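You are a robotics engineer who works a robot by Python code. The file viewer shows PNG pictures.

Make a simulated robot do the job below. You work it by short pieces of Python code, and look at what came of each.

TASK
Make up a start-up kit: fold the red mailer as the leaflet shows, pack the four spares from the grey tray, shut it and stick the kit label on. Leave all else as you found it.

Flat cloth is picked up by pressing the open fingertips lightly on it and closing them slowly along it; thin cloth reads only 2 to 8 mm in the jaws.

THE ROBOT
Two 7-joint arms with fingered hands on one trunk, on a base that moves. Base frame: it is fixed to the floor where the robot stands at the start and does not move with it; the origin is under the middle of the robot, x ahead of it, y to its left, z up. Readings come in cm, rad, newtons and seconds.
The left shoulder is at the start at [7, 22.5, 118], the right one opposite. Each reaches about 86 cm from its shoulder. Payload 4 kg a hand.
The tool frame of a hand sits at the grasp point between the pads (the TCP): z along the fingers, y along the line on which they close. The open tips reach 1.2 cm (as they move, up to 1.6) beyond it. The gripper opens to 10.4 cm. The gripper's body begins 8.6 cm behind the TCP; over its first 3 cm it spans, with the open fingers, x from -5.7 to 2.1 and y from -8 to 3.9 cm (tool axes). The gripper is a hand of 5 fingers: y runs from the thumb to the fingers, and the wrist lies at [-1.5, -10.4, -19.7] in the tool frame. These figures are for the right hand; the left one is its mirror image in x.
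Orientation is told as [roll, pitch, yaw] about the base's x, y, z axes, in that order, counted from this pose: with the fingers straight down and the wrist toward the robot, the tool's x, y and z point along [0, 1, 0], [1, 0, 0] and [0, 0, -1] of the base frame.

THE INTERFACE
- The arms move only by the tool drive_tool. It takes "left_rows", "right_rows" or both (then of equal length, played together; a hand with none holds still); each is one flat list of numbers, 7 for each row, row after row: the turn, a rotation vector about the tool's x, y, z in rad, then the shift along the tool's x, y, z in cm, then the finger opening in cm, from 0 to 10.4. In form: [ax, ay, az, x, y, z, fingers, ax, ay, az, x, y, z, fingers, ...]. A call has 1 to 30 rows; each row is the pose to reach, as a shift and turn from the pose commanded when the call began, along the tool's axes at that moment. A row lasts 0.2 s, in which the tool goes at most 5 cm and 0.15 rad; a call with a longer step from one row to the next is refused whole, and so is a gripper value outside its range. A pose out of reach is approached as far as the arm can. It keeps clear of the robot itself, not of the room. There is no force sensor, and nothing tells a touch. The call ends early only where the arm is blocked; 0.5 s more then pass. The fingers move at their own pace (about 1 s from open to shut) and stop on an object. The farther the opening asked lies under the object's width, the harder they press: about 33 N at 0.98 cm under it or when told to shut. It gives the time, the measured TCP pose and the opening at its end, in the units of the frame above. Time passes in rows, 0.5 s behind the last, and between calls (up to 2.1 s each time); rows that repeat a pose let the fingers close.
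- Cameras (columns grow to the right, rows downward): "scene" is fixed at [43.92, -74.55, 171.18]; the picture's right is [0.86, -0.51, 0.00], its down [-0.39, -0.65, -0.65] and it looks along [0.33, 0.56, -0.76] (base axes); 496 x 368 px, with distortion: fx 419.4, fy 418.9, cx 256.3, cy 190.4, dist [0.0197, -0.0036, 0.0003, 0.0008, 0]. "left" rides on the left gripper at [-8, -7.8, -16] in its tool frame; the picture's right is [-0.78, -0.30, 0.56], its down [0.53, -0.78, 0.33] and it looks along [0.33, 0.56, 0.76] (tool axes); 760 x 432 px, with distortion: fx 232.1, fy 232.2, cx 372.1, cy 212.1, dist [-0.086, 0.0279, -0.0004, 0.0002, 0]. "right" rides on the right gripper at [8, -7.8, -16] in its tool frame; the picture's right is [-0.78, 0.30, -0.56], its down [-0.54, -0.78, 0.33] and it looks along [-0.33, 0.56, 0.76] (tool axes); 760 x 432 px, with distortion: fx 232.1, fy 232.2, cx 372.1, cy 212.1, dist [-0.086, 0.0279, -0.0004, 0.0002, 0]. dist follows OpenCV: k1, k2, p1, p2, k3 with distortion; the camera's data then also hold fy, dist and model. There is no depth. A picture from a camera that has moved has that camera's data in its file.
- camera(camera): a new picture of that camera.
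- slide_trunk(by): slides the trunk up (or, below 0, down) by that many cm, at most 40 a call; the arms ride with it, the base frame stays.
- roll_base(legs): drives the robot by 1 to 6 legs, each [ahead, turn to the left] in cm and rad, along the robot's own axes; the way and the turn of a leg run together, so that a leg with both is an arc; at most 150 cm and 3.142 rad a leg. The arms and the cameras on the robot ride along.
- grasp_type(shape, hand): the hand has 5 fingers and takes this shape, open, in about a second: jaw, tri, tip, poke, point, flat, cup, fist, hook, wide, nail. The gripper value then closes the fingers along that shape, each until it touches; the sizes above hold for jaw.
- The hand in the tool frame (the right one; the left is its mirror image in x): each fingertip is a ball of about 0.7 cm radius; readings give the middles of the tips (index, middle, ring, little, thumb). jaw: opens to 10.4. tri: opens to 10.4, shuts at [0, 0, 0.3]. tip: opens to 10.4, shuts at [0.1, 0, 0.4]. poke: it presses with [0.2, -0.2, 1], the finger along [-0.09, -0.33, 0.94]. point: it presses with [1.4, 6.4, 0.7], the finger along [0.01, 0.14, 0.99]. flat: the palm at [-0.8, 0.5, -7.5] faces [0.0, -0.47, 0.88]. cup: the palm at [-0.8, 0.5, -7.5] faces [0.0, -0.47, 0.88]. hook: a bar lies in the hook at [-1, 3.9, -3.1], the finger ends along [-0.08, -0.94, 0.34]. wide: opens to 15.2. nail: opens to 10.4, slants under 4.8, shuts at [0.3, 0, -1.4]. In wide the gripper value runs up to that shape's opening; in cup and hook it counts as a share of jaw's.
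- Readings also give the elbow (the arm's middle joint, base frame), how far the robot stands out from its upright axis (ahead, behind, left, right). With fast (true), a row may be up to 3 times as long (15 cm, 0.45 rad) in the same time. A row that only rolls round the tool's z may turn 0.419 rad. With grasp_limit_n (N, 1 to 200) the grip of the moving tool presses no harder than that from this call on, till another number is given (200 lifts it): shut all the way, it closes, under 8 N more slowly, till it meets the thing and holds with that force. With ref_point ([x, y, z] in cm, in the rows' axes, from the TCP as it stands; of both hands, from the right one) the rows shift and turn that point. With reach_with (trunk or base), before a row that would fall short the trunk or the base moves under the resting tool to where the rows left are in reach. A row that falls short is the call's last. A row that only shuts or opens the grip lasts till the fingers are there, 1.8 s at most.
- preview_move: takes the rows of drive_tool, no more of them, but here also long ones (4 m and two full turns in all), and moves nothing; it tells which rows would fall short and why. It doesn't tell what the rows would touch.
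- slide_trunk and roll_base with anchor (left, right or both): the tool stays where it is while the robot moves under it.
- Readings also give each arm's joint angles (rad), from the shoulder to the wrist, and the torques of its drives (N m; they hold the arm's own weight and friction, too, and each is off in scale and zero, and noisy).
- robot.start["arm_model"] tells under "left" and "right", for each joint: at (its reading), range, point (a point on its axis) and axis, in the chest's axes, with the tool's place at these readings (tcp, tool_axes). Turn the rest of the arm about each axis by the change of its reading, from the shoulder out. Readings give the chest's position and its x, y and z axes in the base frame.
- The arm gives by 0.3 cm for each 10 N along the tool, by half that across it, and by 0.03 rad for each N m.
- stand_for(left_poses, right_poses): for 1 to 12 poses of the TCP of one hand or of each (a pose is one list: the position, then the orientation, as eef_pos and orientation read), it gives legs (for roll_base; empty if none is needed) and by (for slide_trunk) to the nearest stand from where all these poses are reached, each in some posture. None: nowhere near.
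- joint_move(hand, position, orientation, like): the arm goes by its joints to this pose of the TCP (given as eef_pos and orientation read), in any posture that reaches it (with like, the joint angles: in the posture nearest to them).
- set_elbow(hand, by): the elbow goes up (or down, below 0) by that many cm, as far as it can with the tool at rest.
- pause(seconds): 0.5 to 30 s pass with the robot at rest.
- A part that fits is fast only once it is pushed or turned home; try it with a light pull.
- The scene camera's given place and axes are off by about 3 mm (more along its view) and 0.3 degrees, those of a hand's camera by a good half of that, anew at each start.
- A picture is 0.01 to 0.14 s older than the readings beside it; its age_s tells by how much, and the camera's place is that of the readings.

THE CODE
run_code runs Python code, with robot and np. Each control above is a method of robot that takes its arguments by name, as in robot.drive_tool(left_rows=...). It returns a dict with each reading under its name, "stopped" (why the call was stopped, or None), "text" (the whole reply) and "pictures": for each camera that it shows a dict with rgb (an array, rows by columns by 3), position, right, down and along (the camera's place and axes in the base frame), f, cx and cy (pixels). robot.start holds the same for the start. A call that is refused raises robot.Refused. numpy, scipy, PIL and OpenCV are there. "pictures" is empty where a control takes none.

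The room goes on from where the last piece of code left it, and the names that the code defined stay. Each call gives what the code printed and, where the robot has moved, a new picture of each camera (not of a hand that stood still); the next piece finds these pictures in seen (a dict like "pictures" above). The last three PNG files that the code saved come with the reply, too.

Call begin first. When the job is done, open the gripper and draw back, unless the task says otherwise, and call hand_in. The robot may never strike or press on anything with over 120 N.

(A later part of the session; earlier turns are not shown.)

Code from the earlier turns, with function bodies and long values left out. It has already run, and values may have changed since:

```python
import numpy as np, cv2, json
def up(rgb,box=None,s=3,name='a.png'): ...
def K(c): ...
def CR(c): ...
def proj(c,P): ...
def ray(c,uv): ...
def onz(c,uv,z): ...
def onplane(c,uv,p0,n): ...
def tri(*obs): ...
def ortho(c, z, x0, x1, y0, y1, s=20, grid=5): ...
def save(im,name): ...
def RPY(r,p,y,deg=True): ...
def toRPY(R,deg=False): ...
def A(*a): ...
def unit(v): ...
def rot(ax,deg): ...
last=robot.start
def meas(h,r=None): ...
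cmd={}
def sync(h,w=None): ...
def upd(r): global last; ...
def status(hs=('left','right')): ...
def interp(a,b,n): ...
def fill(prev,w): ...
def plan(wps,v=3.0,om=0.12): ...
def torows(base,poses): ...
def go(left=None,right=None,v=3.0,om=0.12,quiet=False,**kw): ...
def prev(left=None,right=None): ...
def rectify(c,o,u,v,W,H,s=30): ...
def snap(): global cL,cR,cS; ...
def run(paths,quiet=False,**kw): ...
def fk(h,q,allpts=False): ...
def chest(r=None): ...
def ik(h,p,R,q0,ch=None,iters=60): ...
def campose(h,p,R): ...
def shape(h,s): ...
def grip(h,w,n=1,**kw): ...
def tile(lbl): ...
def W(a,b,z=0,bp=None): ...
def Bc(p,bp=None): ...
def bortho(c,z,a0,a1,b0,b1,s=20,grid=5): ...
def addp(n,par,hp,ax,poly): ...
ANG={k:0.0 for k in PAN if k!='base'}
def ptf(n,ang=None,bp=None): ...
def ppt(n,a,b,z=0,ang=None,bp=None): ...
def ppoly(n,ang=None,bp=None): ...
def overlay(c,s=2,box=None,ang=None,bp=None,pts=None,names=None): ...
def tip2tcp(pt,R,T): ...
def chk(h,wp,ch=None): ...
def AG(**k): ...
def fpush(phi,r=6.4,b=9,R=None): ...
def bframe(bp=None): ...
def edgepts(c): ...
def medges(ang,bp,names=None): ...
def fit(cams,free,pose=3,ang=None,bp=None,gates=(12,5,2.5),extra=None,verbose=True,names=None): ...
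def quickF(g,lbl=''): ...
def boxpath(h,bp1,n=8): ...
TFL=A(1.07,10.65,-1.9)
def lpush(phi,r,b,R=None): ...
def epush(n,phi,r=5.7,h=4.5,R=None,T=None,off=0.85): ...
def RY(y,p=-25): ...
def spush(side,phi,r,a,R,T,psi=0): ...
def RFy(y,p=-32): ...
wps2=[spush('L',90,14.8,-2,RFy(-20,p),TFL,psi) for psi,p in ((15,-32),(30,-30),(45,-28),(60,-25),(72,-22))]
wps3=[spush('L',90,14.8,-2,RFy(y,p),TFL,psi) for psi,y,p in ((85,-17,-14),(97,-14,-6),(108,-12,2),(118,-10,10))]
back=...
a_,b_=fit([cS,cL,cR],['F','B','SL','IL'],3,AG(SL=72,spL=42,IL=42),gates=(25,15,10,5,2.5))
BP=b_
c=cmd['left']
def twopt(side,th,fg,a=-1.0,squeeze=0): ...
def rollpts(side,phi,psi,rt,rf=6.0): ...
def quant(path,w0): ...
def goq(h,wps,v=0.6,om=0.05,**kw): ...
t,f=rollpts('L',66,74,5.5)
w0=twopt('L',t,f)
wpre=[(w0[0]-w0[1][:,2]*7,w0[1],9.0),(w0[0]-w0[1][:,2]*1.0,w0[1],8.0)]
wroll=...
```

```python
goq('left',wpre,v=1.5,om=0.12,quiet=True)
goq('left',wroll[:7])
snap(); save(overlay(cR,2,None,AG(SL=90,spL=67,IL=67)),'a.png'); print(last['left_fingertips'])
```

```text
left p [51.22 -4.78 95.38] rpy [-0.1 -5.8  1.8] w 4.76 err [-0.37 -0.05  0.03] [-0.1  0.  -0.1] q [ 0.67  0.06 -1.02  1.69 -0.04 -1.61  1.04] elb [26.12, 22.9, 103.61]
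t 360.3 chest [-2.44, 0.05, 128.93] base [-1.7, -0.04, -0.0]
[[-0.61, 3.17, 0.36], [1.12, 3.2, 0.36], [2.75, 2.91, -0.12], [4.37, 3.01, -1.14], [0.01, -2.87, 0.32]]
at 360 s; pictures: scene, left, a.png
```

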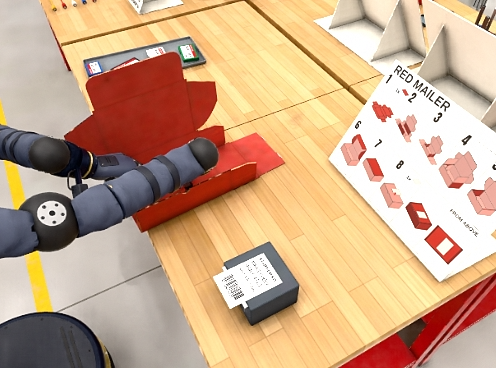

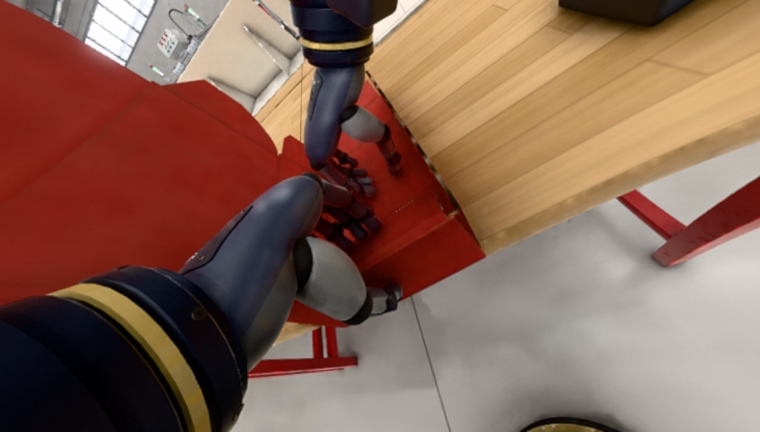

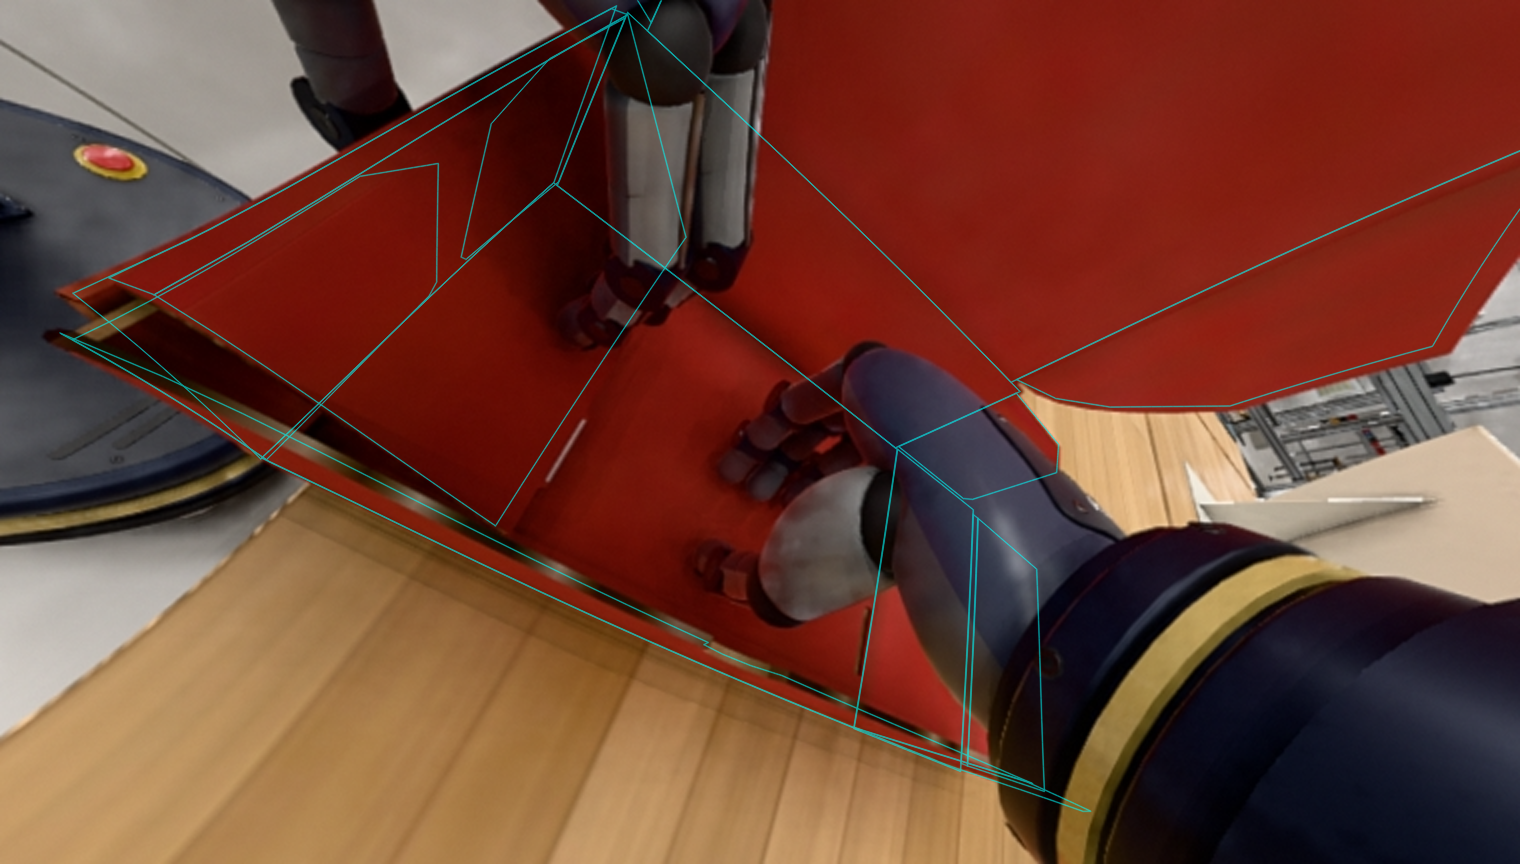

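```python
dx=A(0.25,0,0)
goq('left',[(p+dx,R,w) for p,R,w in wroll[7:]])
snap(); save(overlay(cR,2,None,AG(SL=90,spL=85,IL=85)),'a.png'); print(last['left_fingertips'])
p,R,w=twopt('L',(13.2,3.0),(10.7,2.9))
goq('left',[(p+dx,R,0.9),(p+dx,R,0.9),(p+dx,R,0.3),(p+dx,R,0.3),(p+dx,R,0.3)])
snap(); up(cR['rgb'],(0,0,450,330),3.3,'b.png'); print(last['left_fingertips'],last['left_joint torques'])
```

```text
left p [50.02 -4.81 93.72] rpy [-0.2  4.7  1.8] w 2.98 err [-0.43 -0.04  0.25] [-0.2  0.  -0.1] q [ 0.69  0.03 -0.96  1.61  0.11 -1.66  1.  ] elb [26.75, 21.76, 104.27]
t 362.1 chest [-2.49, 0.07, 128.9] base [-1.7, -0.04, -0.0]
[[-0.6, 1.97, 0.26], [1.21, 2.03, 0.3], [2.84, 2.05, 0.02], [4.3, 2.05, -1.19], [0.01, -1.62, 0.09]]
left p [49.67 -4.73 93.7 ] rpy [-0.3  2.2  1.9] w 2.38 err [-0.23  0.06  0.43] [-0.3 -0.1  0. ] q [ 0.67  0.04 -0.99  1.64  0.07 -1.66  1.02] elb [26.4, 22.32, 103.69]
t 363.6 chest [-2.48, 0.07, 128.9] base [-1.7, -0.04, -0.0]
[[-0.63, 1.73, 0.27], [1.18, 1.89, 0.3], [2.85, 1.79, -0.17], [4.29, 1.86, -1.23], [-0.02, -1.29, 0.07]] [8.88, -2.06, 2.26, 3.07, -0.14, 0.22, -0.01]
at 364 s; pictures: scene, left, a.png, b.png
```

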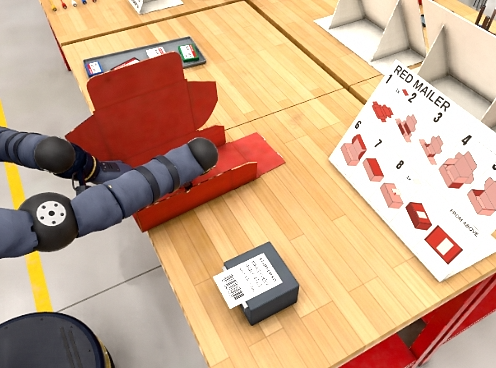

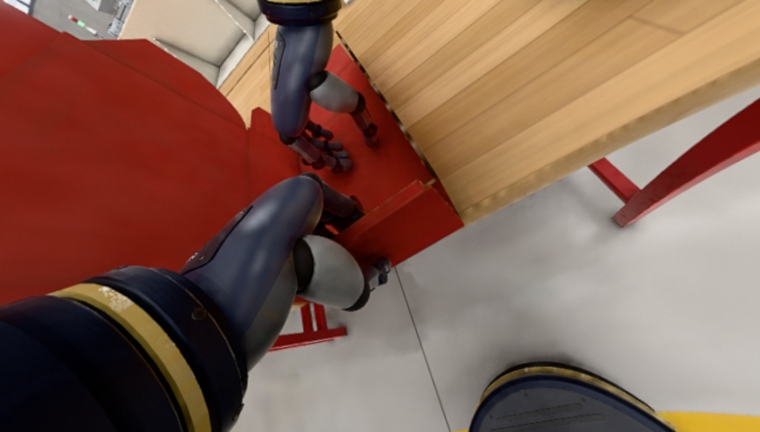

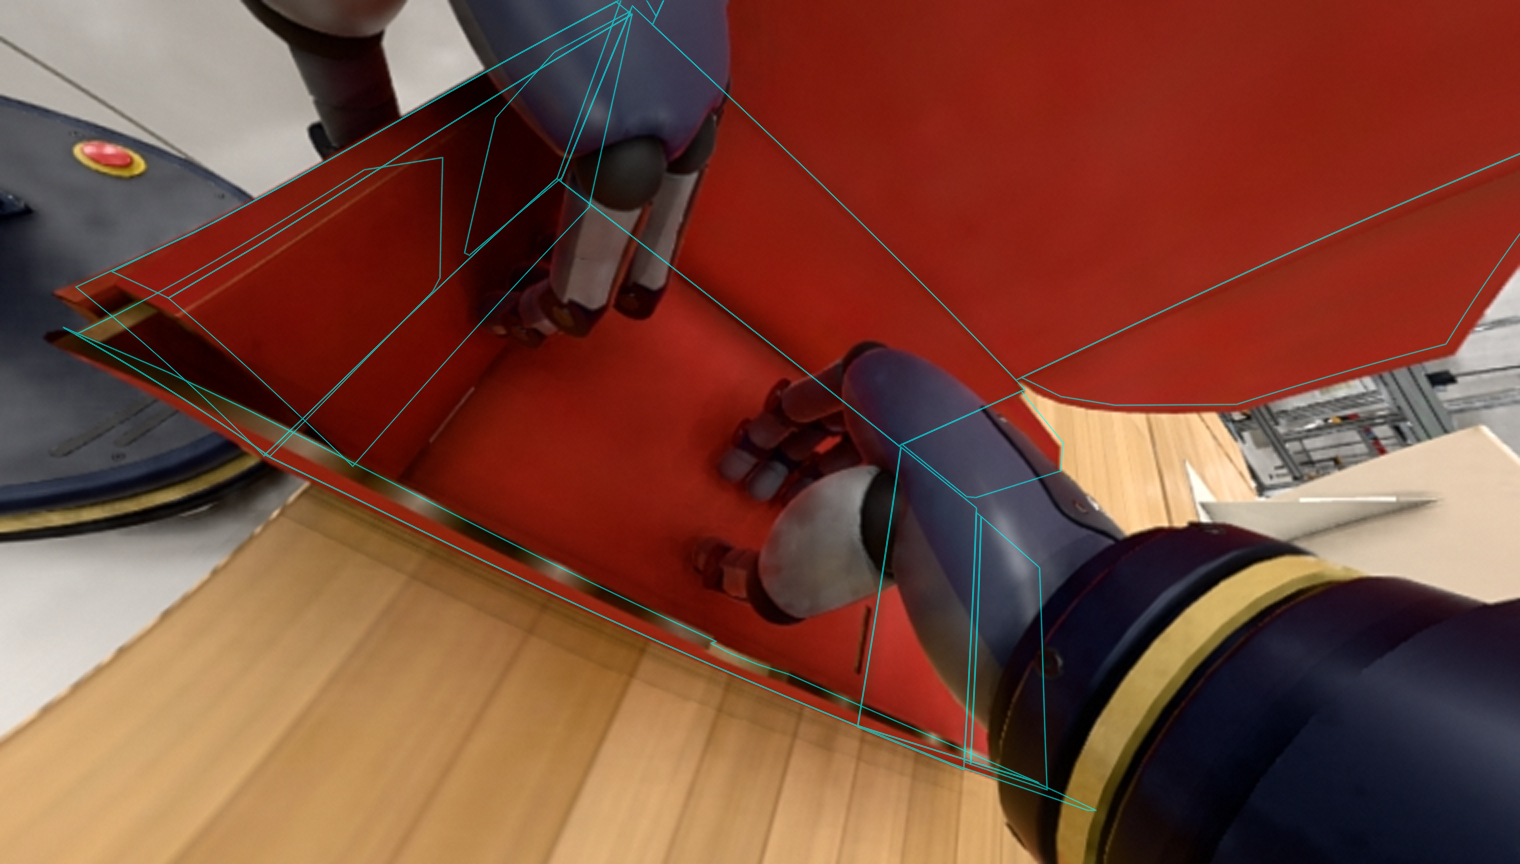

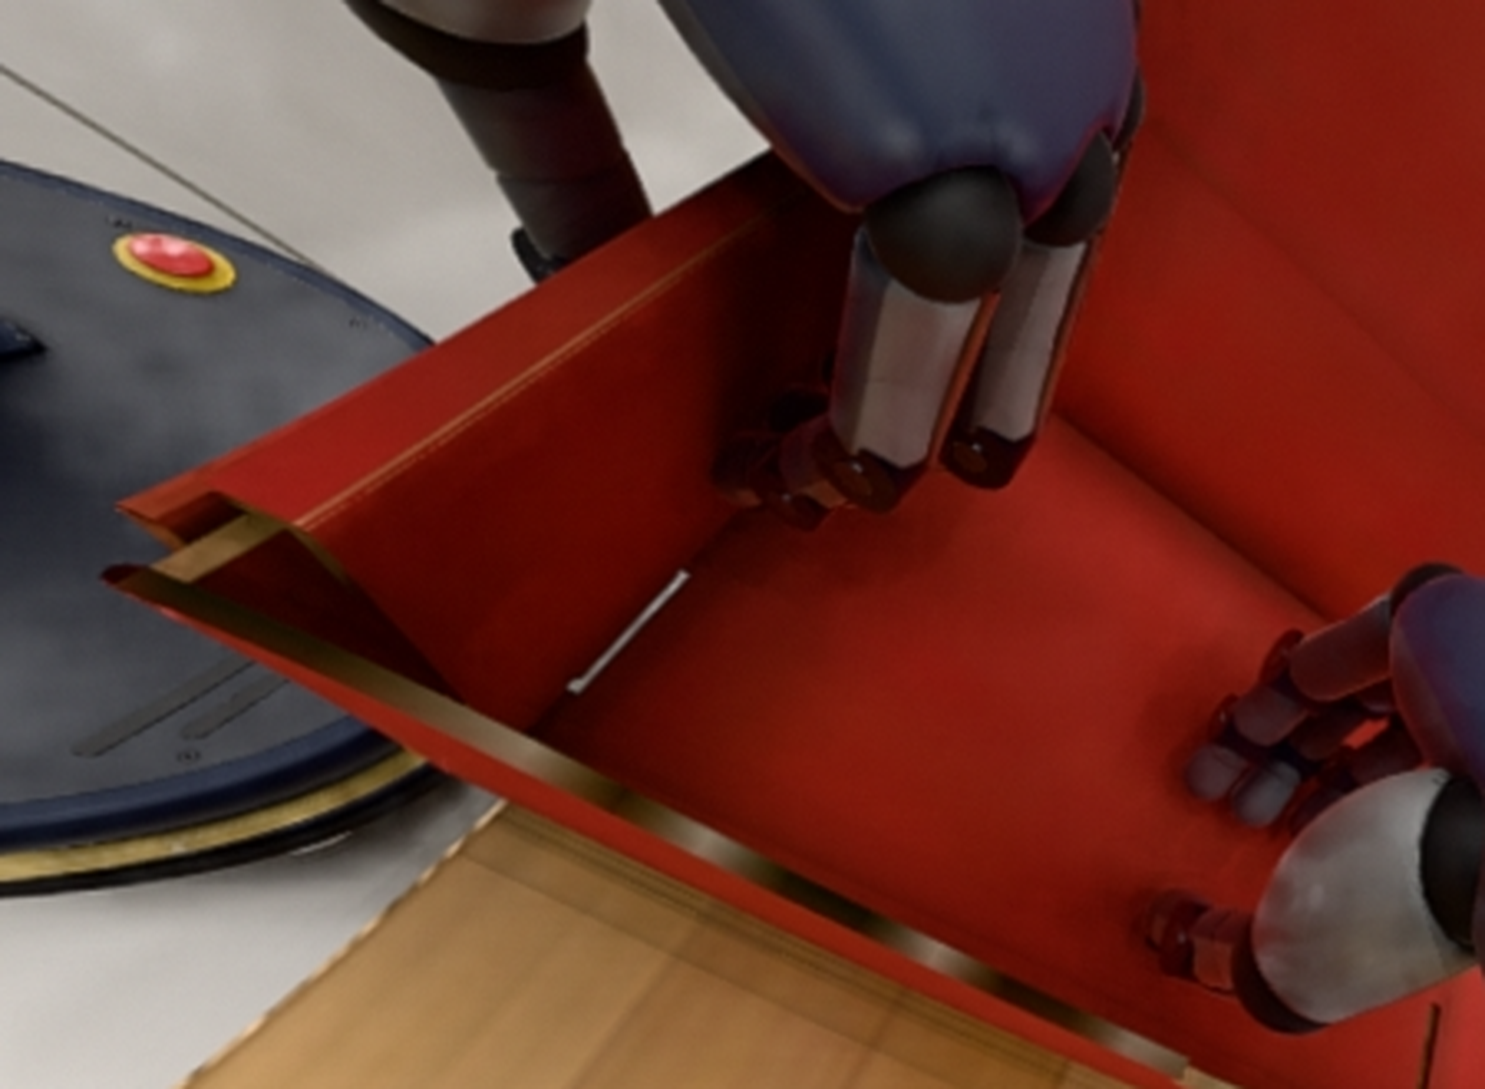

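```python
print(Bc(onz(cR,[(572/3.3,690/3.3),(686/3.3,573/3.3)],90.35)))
slots=[W(a,b,0.3) for a in (-5.7,-2.5,2.5,5.7) for b in (11.35,11.9)]
save(overlay(cR,4,(0,60,330,300),AG(SL=90,spL=85,IL=85),pts=slots,names=['base']),'a.png')
up(cL['rgb'],(300,150,480,320),6,'b.png')
```

```text
[[-5.96669829 11.29016817  0.35      ]
 [-2.78832927 11.26861571  0.35      ]]
at 364 s; pictures: a.png, b.png
```

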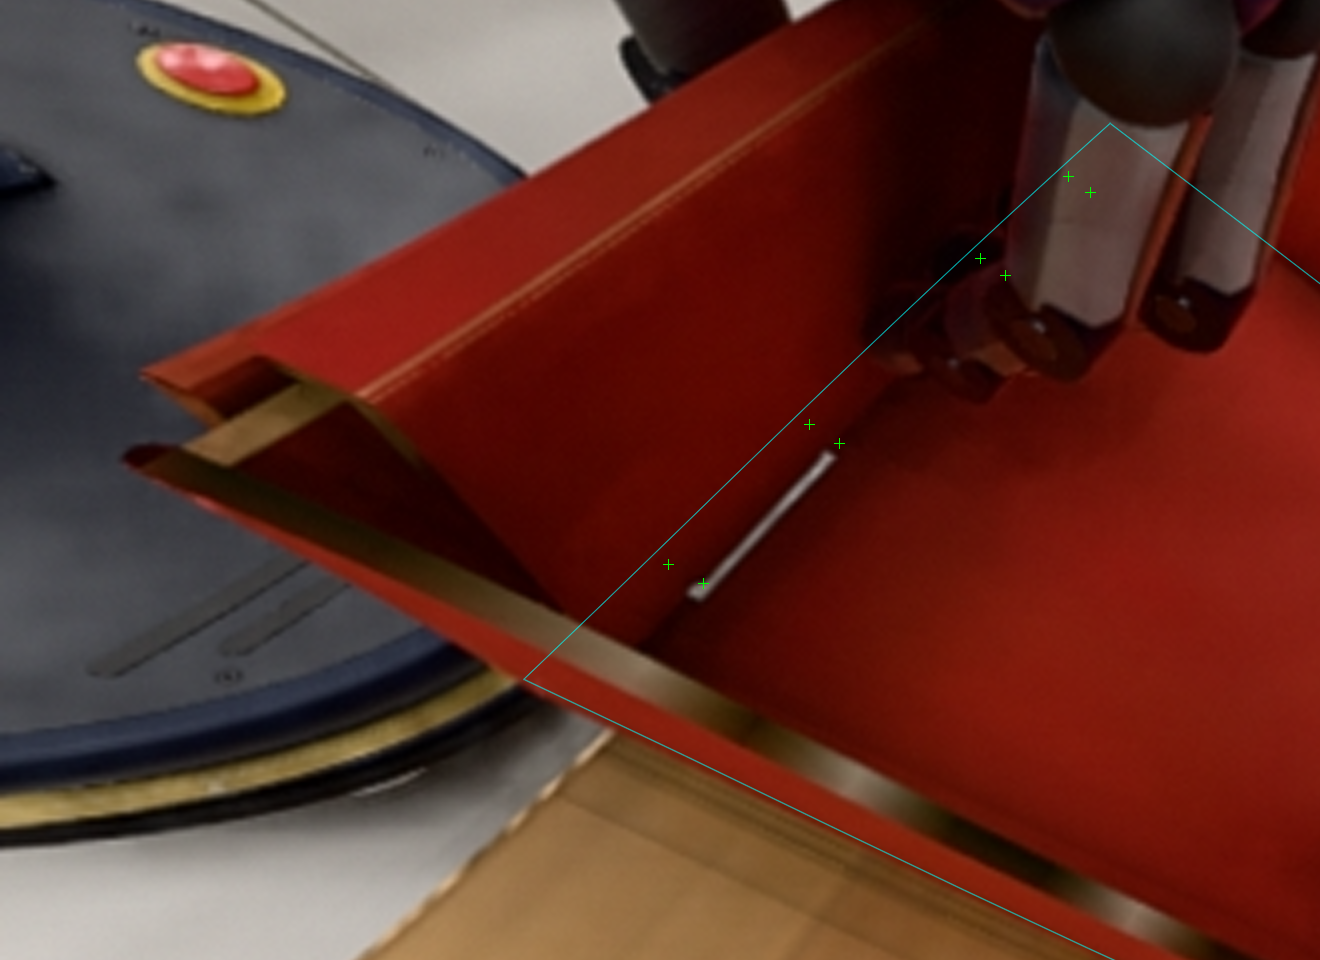

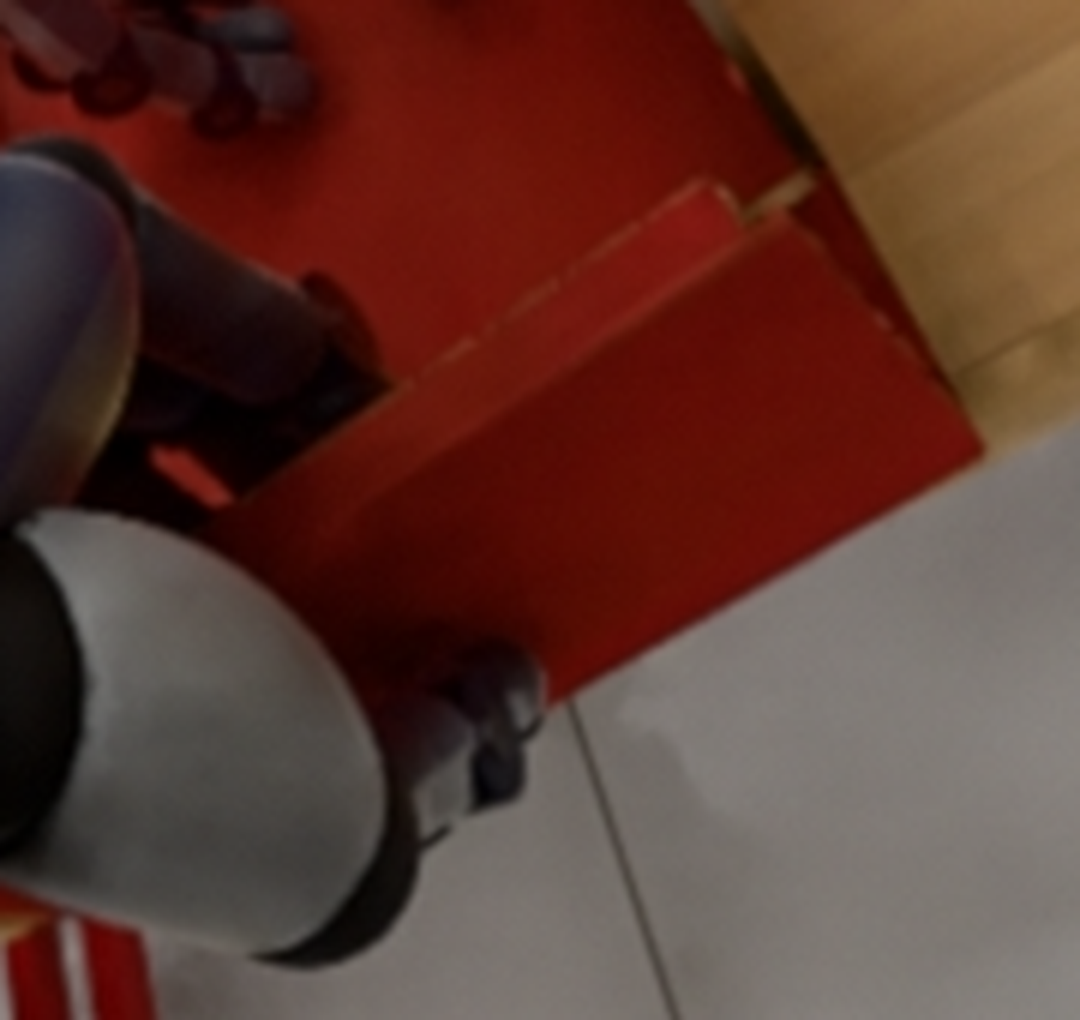

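```python
c=cmd['left']
goq('left',[(c[0],c[1],0.0)]*4,quiet=True) if False else grip('left',0.0,4)
print(last['left_width'],last['left_fingertips'])
c1=robot.camera(camera='right')['pictures']['right']
goq('left',[(c[0]+A(0,0,0.3),c[1],2.5),(c[0]+A(0,0,0.5),c[1],3.5),(c[0]+A(0,0,0.5),c[1],5.5)])
snap()
save(np.vstack([cv2.resize(x['rgb'][60:280,0:380],None,fx=3,fy=3,interpolation=cv2.INTER_CUBIC) for x in (c1,cR)]),'a.png')
```

```text
1.49 [[-0.61, 1.14, 0.24], [1.01, 1.17, 0.09], [2.65, 1.28, -0.09], [4.27, 1.41, -1.22], [-0.06, -0.66, -0.06]]
left p [49.62 -4.68 93.64] rpy [-0.   2.4  2.2] w 5.47 err [-0.28  0.11 -0.13] [-0.   0.1  0.3] q [ 0.67  0.04 -0.99  1.65  0.07 -1.67  1.02] elb [26.2, 22.2, 103.57]
t 367.1 chest [-2.27, -0.01, 128.91] base [-1.7, -0.04, -0.0]
at 367 s; pictures: scene, left, a.png
```

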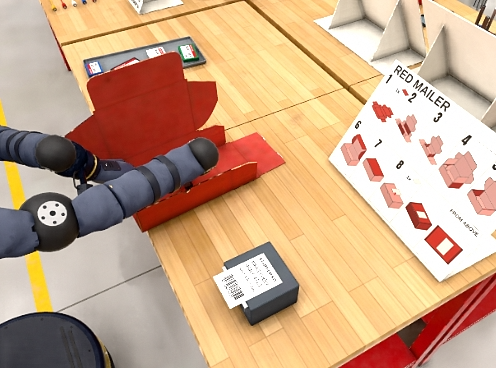

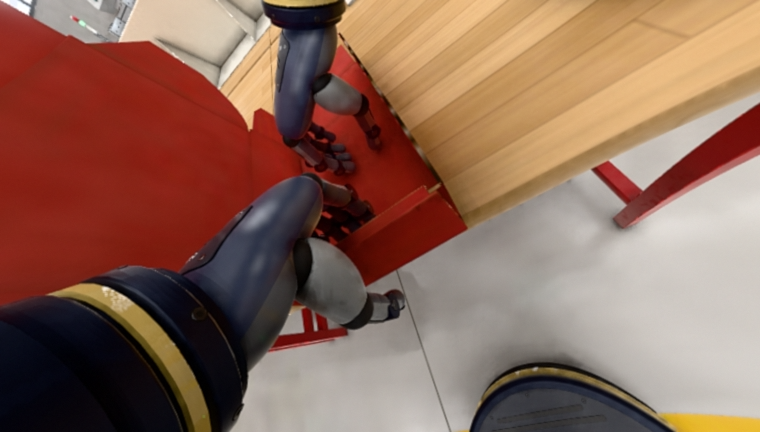

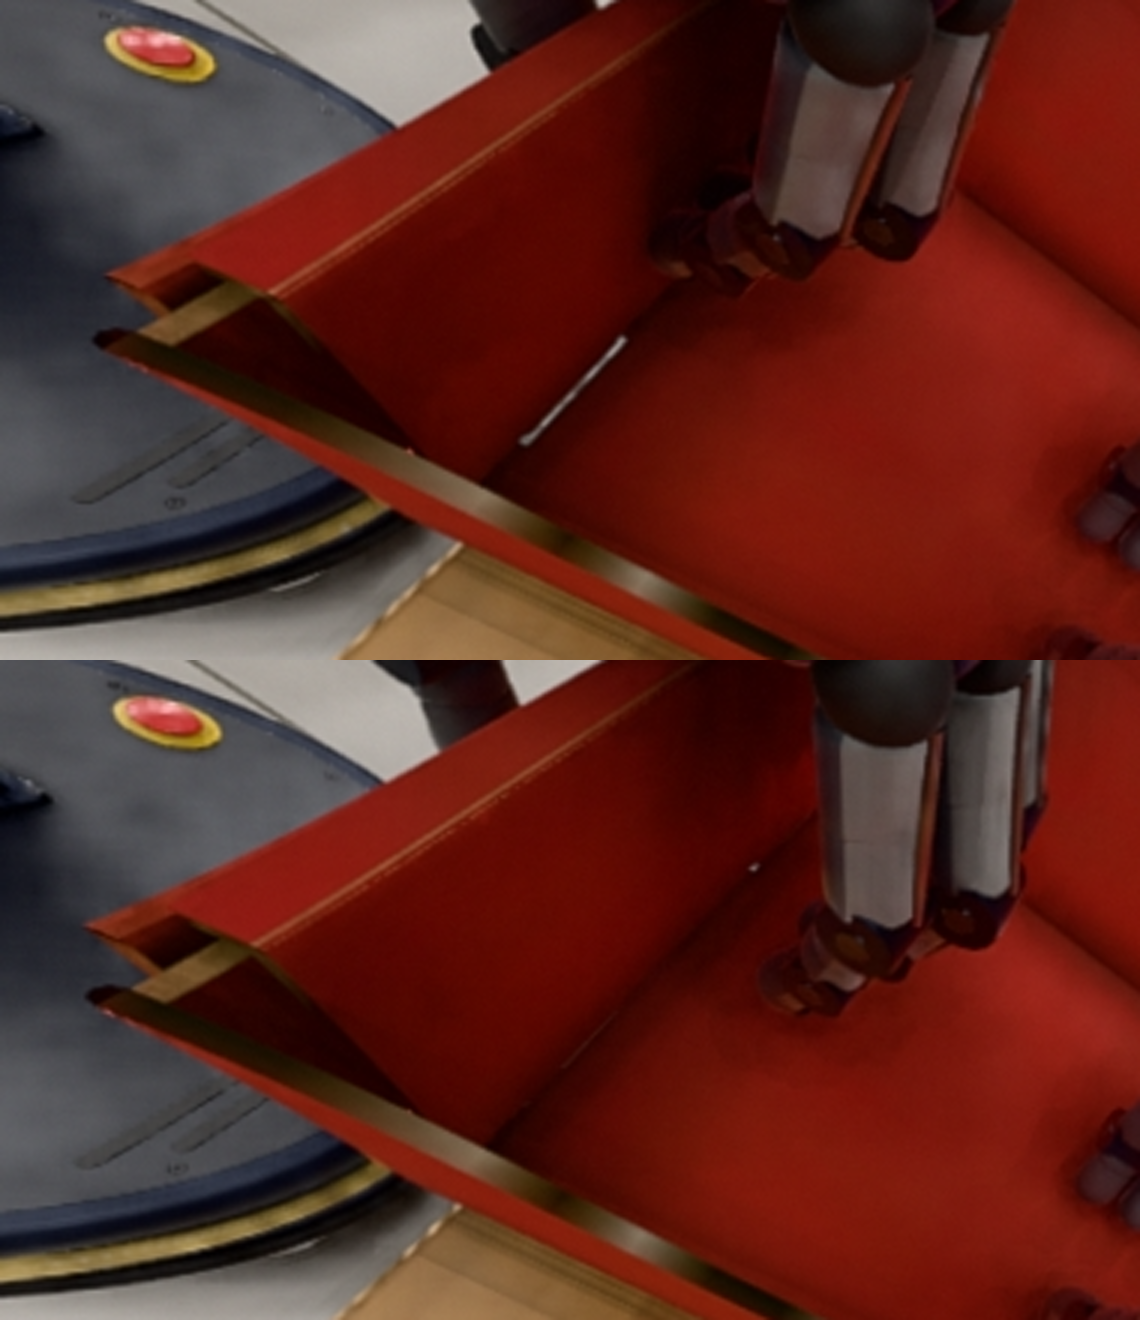

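```python
ANG.update(SL=90,spL=90,IL=90,eBL=90,eFL=90)
c=cmd['right']
go(right=[(c[0]+A(0,0,3),c[1]),(c[0]+A(0,-2,13),c[1]),(A(62,-24,110),RPY(0,0,60),6)],v=2,quiet=True)
c=cmd['left']
go(left=[(c[0]+A(0,0,9),c[1])],v=2,quiet=True)
upd(robot.roll_base(legs=[[7,0]],anchor='both')); sync('left'); sync('right'); status()
snap()
a_,b_=fit([cS,cL,cR],['F','B','SL'],3,gates=(10,5,2.5))
save(overlay(cR,2,None,a_,b_),'b.png');save(overlay(cS,4,(30,40,300,270),a_,b_),'a.png')
```

```text
left p [ 49.73  -4.78 102.76] rpy [0.1 2.5 2.1] w 5.47 err [0. 0. 0.] [0. 0. 0.] q [ 0.83  0.07 -1.09  1.96  0.25 -2.02  1.21] elb [36.97, 22.65, 107.32]
right p [ 62.04 -24.34 109.98] rpy [ 0.1  0.1 60.1] w 5.87 err [0. 0. 0.] [0. 0. 0.] q [ 1.18  0.94 -0.98  1.59  1.65 -1.26 -0.5 ] elb [31.44, -48.3, 121.92]
t 375.5 chest [4.77, 0.03, 128.92] base [4.84, 0.1, 0.003]
fit {'F': '87.4±0.5', 'B': '86.7±0.2', 'SL': '89.2±0.6'} [61.54 -3.46 92.28] n [401, 564, 540] rms 0.8
at 375 s; pictures: scene, right, left, b.png, a.png
```

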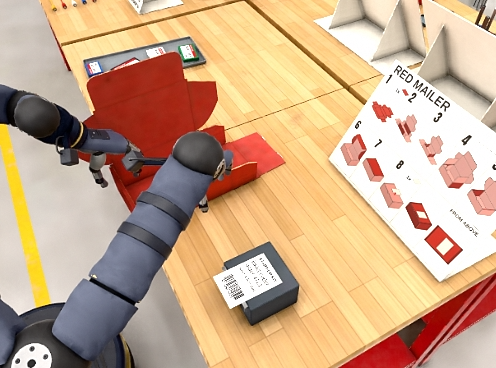

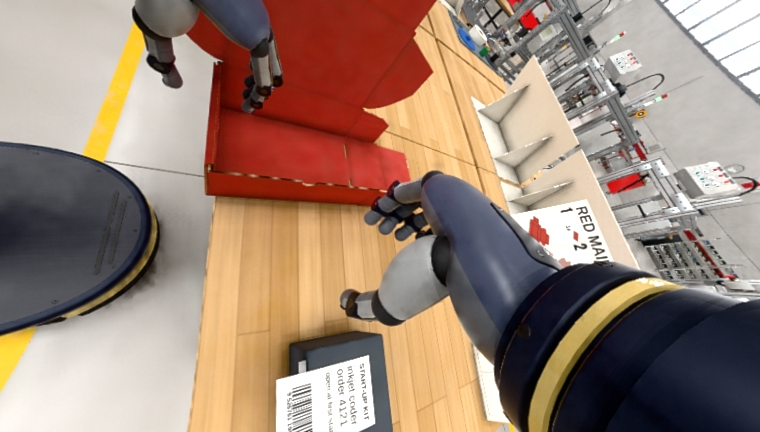

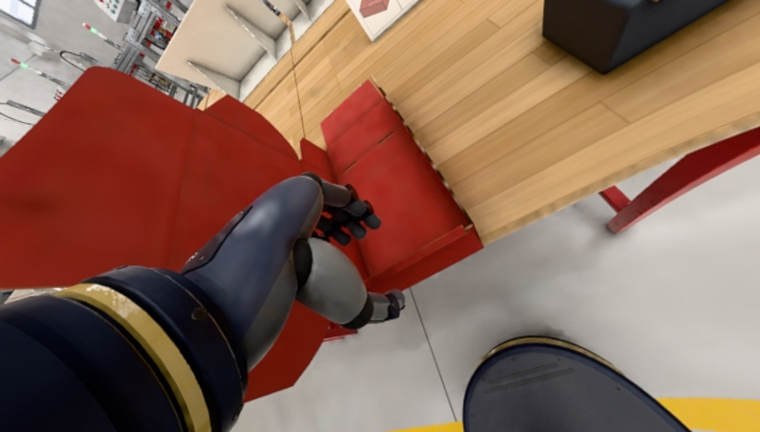

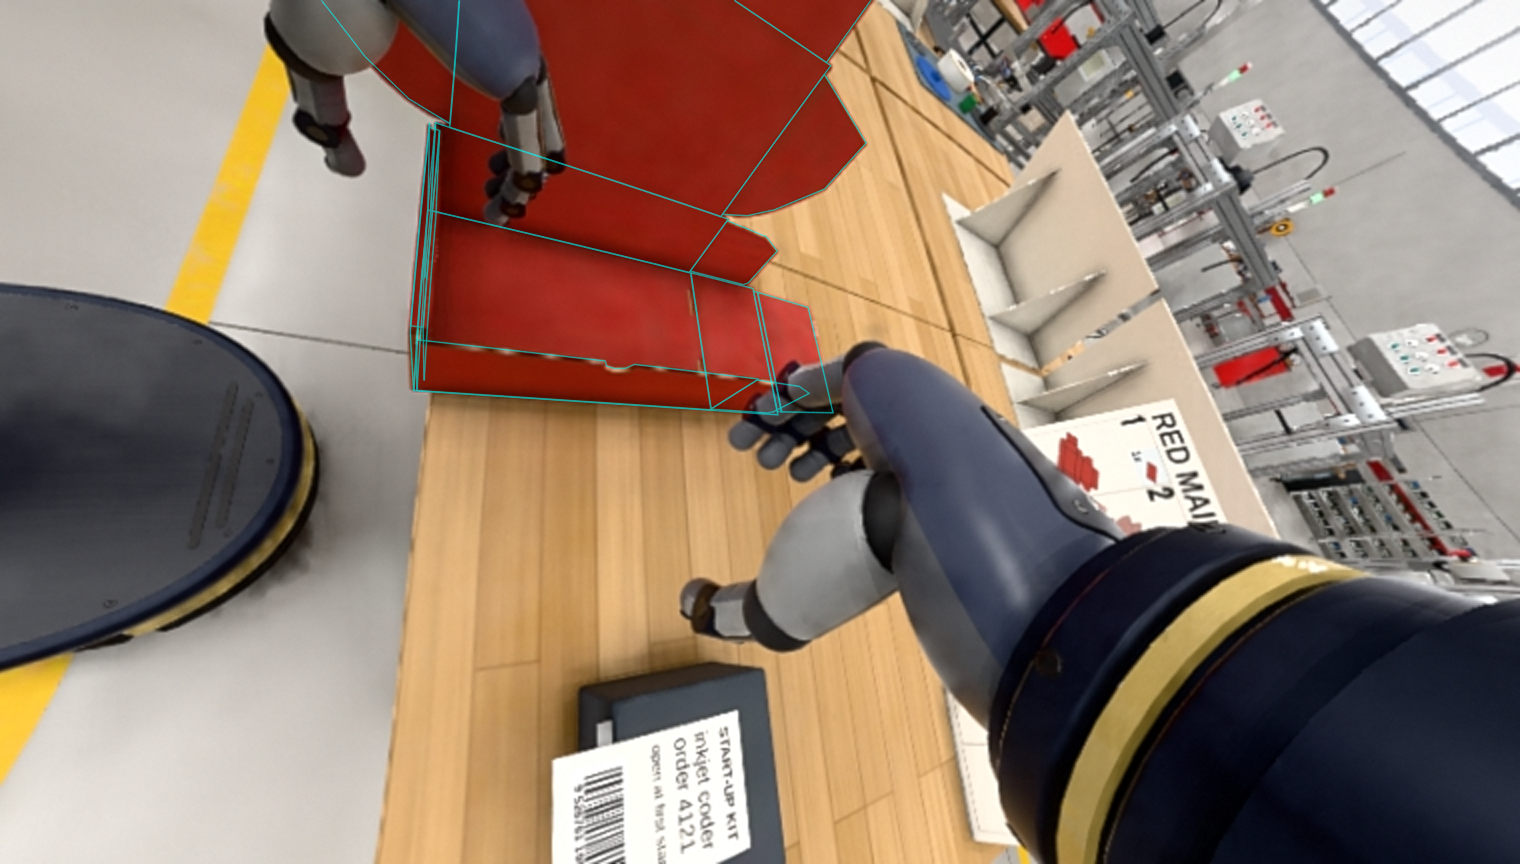

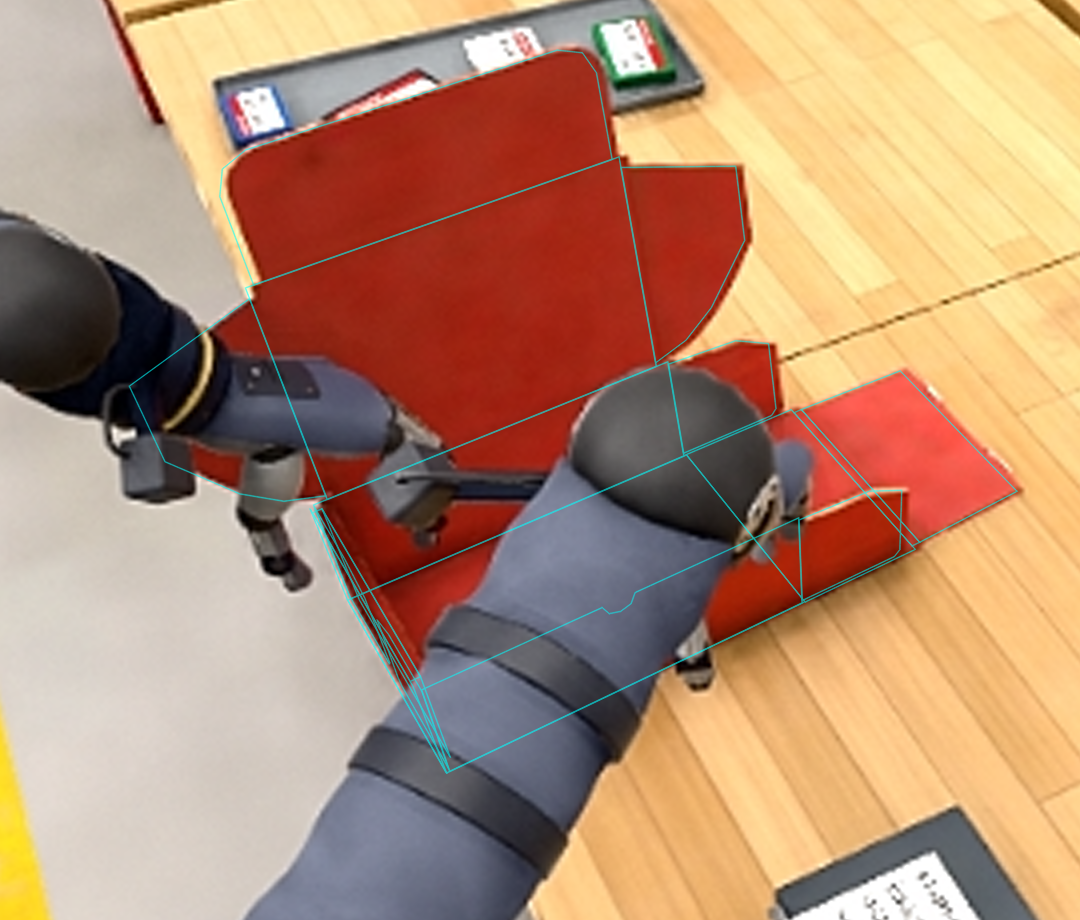

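```python
ANG.update(a_); BP=b_
go(right=[(A(54,-36,116),RPY(0,0,30))],quiet=True)
RG=RPY(0,0,BP[2]-90)
go(left=[(W(-1.5,11.8,12),RG),(W(-1.5,11.8,5.2),RG)],v=2,quiet=True)
grip('left',0,3,grasp_limit_n=22); print(last['left_width'])
o=list(BP)
p1=boxpath('left',[65,6,45],6); r=prev(left=p1)
go(left=p1,v=1.2,om=0.06,quiet=True); BP=[65,6,45]
p2=boxpath('left',[64,6,-15],6); r=prev(left=p2)
if 'every row' in r['text']:
    go(left=p2,v=1.2,om=0.06); BP=[64,6,-15]
snap()
a_,b_=fit([cS,cL,cR],['F','B'],3,bp=[BP[0],BP[1],BP[2]+5],gates=(25,12,5,2.5))
save(overlay(cS,3,None,a_,b_),'a.png')
```

```text
0.0
every row is in reach
left fingertips at the last pose, as now bent (base frame): [[55.5, 12.2, 94.7], [56.8, 13.7, 94.9], [57.9, 14.9, 95.1], [58.8, 16.0, 96.4], [54.6, 14.0, 94.9]]
every row is in reach
left fingertips at the last pose, as now bent (base frame): [[64.8, 17.3, 94.7], [66.5, 17.0, 94.8], [68.2, 16.7, 95.2], [69.5, 16.5, 96.5], [65.8, 19.0, 94.9]]
left p [65.58 17.81 95.18] rpy [-1.000e-01 -3.000e-01 -1.048e+02] w 0.0 err [-0.03  0.02 -0.02] [-0.3  0.1  0.2] q [ 1.16  0.47 -1.13  0.87  1.79 -1.48 -1.55] elb [39.85, 35.89, 117.58]
t 389.4 chest [4.95, -0.03, 128.95] base [4.83, 0.1, 0.003]
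fit {'F': '87.1±0.4', 'B': '85.9±0.2'} [66.35  6.14 -3.72] n [403, 514, 609] rms 0.83
at 389 s; pictures: scene, right, left, a.png
```

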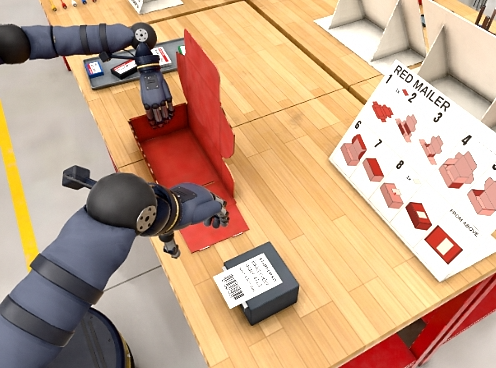

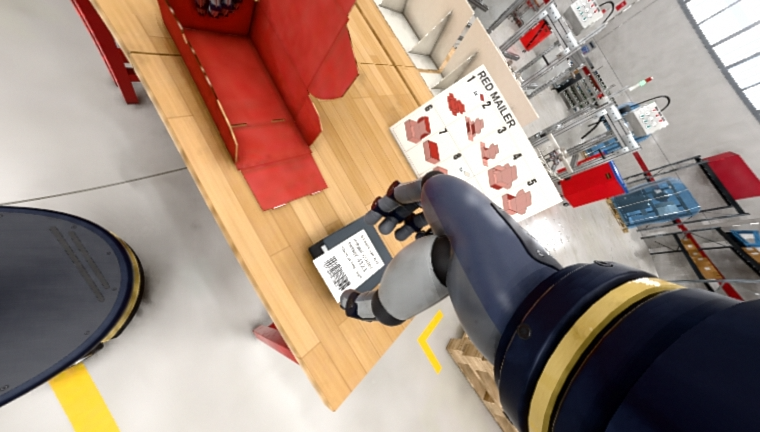

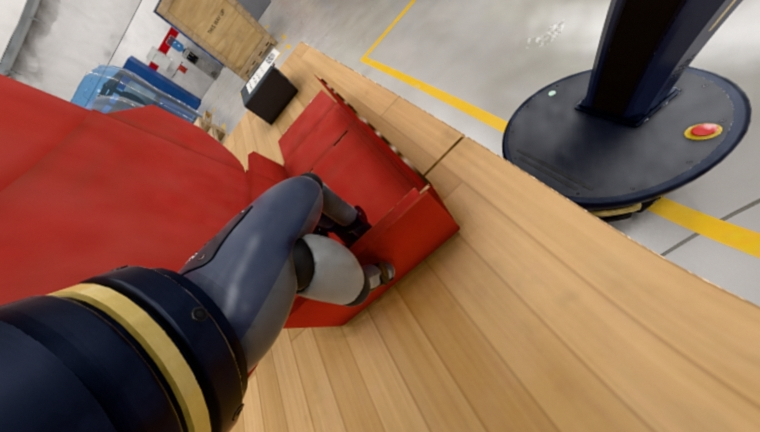

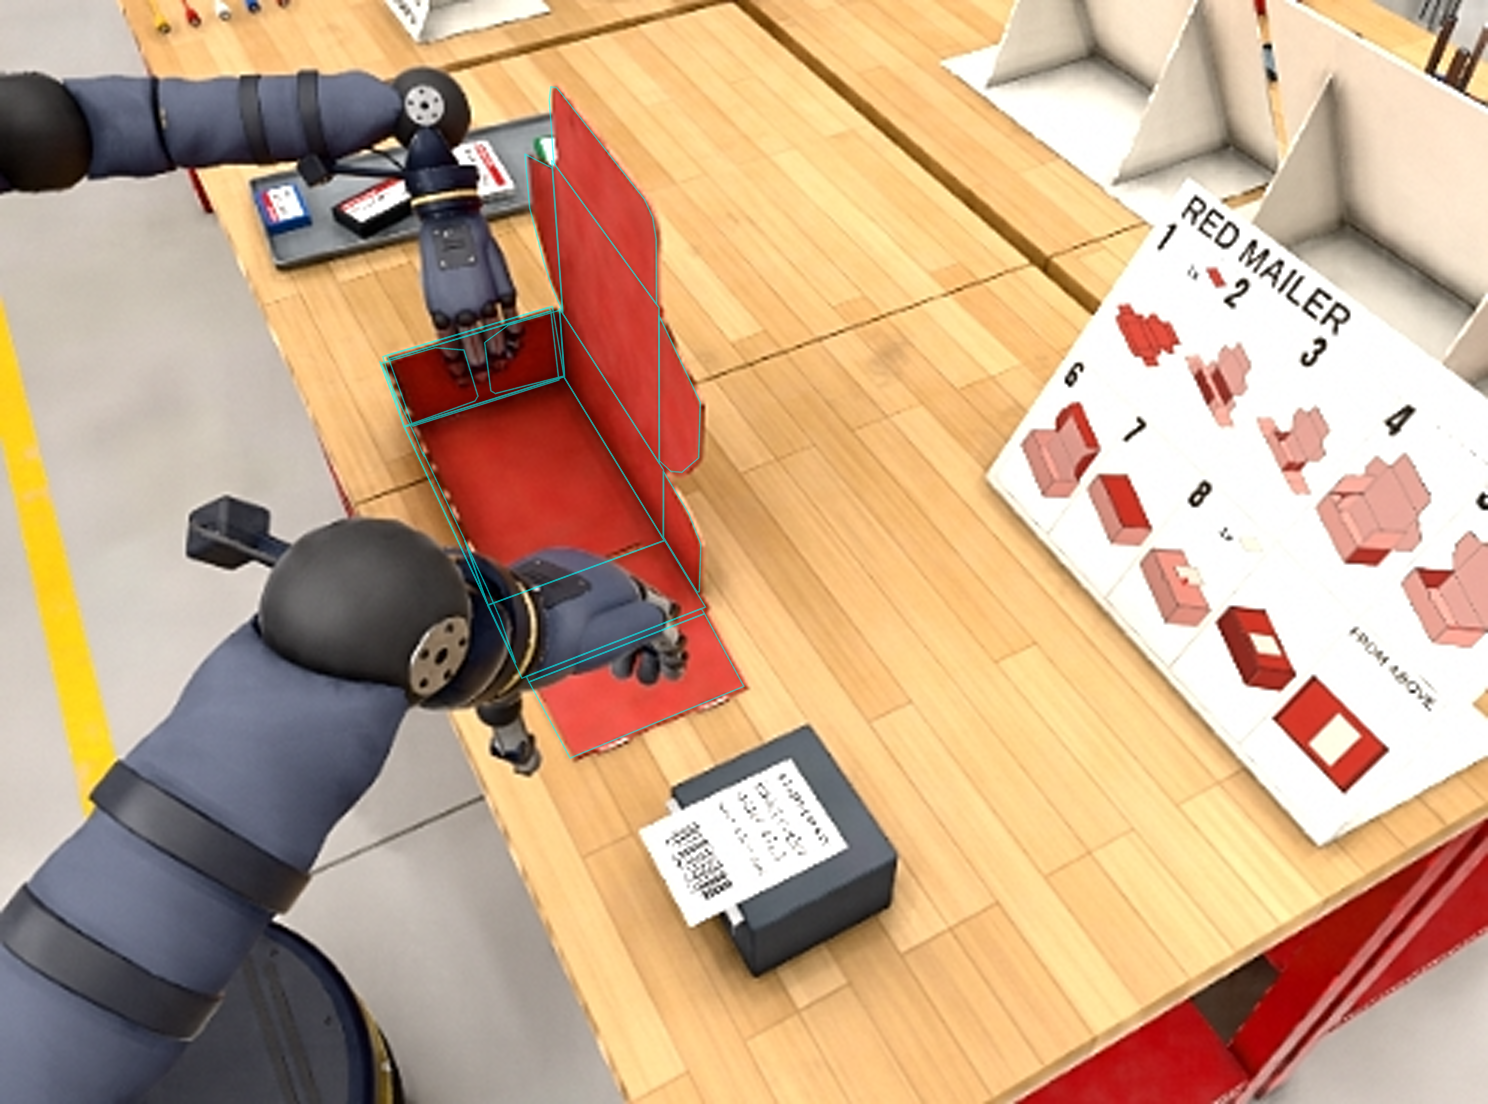

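```python
ANG.update(a_); BP=b_
print(last['left_fingertips'])
grip('left',4.5,3)
c=cmd['left']; RG=RPY(0,0,BP[2])
go(left=[(c[0]+A(-0.5,0,8),c[1]),(W(-5,8,14),RPY(0,0,-55)),(W(-8.35,3,13),RG,4)],v=2,quiet=True)
go(left=[(W(-8.35,3,5.6),RG)],v=1.5,quiet=True)
grip('left',0,3,grasp_limit_n=22); print(last['left_width'])
p2=boxpath('left',[60.5,4,-74],8); r=prev(left=p2)
if 'every row' in r['text']:
    go(left=p2,v=1.2,om=0.06); BP=[62,4,-62]
grip('left',4,3)
snap()
a_,b_=fit([cS,cL,cR],['F','B'],3,bp=BP,gates=(25,12,5,2.5))
save(overlay(cS,3,None,a_,b_),'a.png')
```

```text
[[-0.63, 0.8, 0.47], [1.08, 0.58, 0.42], [2.73, 0.33, -0.03], [4.22, 0.28, -1.33], [-0.04, -1.24, 0.22]]
0.01
every row is in reach
left fingertips at the last pose, as now bent (base frame): [[60.4, 12.6, 95.2], [62.2, 13.0, 95.3], [63.8, 13.5, 95.6], [65.2, 14.0, 96.8], [60.7, 13.8, 95.3]]
left p [61.12 12.94 95.56] rpy [ -0.1  -0.4 -73.7] w 0.01 err [ 0.04  0.09 -0.04] [-0.4 -0.1  0.3] q [ 1.16  0.73 -1.38  1.5   1.67 -0.92 -0.69] elb [35.84, 42.83, 119.18]
t 404.8 chest [4.9, 0.03, 129.21] base [4.83, 0.1, 0.003]
fit {'F': '88.3±0.3', 'B': '85.7±0.2'} [ 62.37   4.53 -60.91] n [298, 749, 674] rms 0.89
at 407 s; pictures: scene, left, a.png
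```

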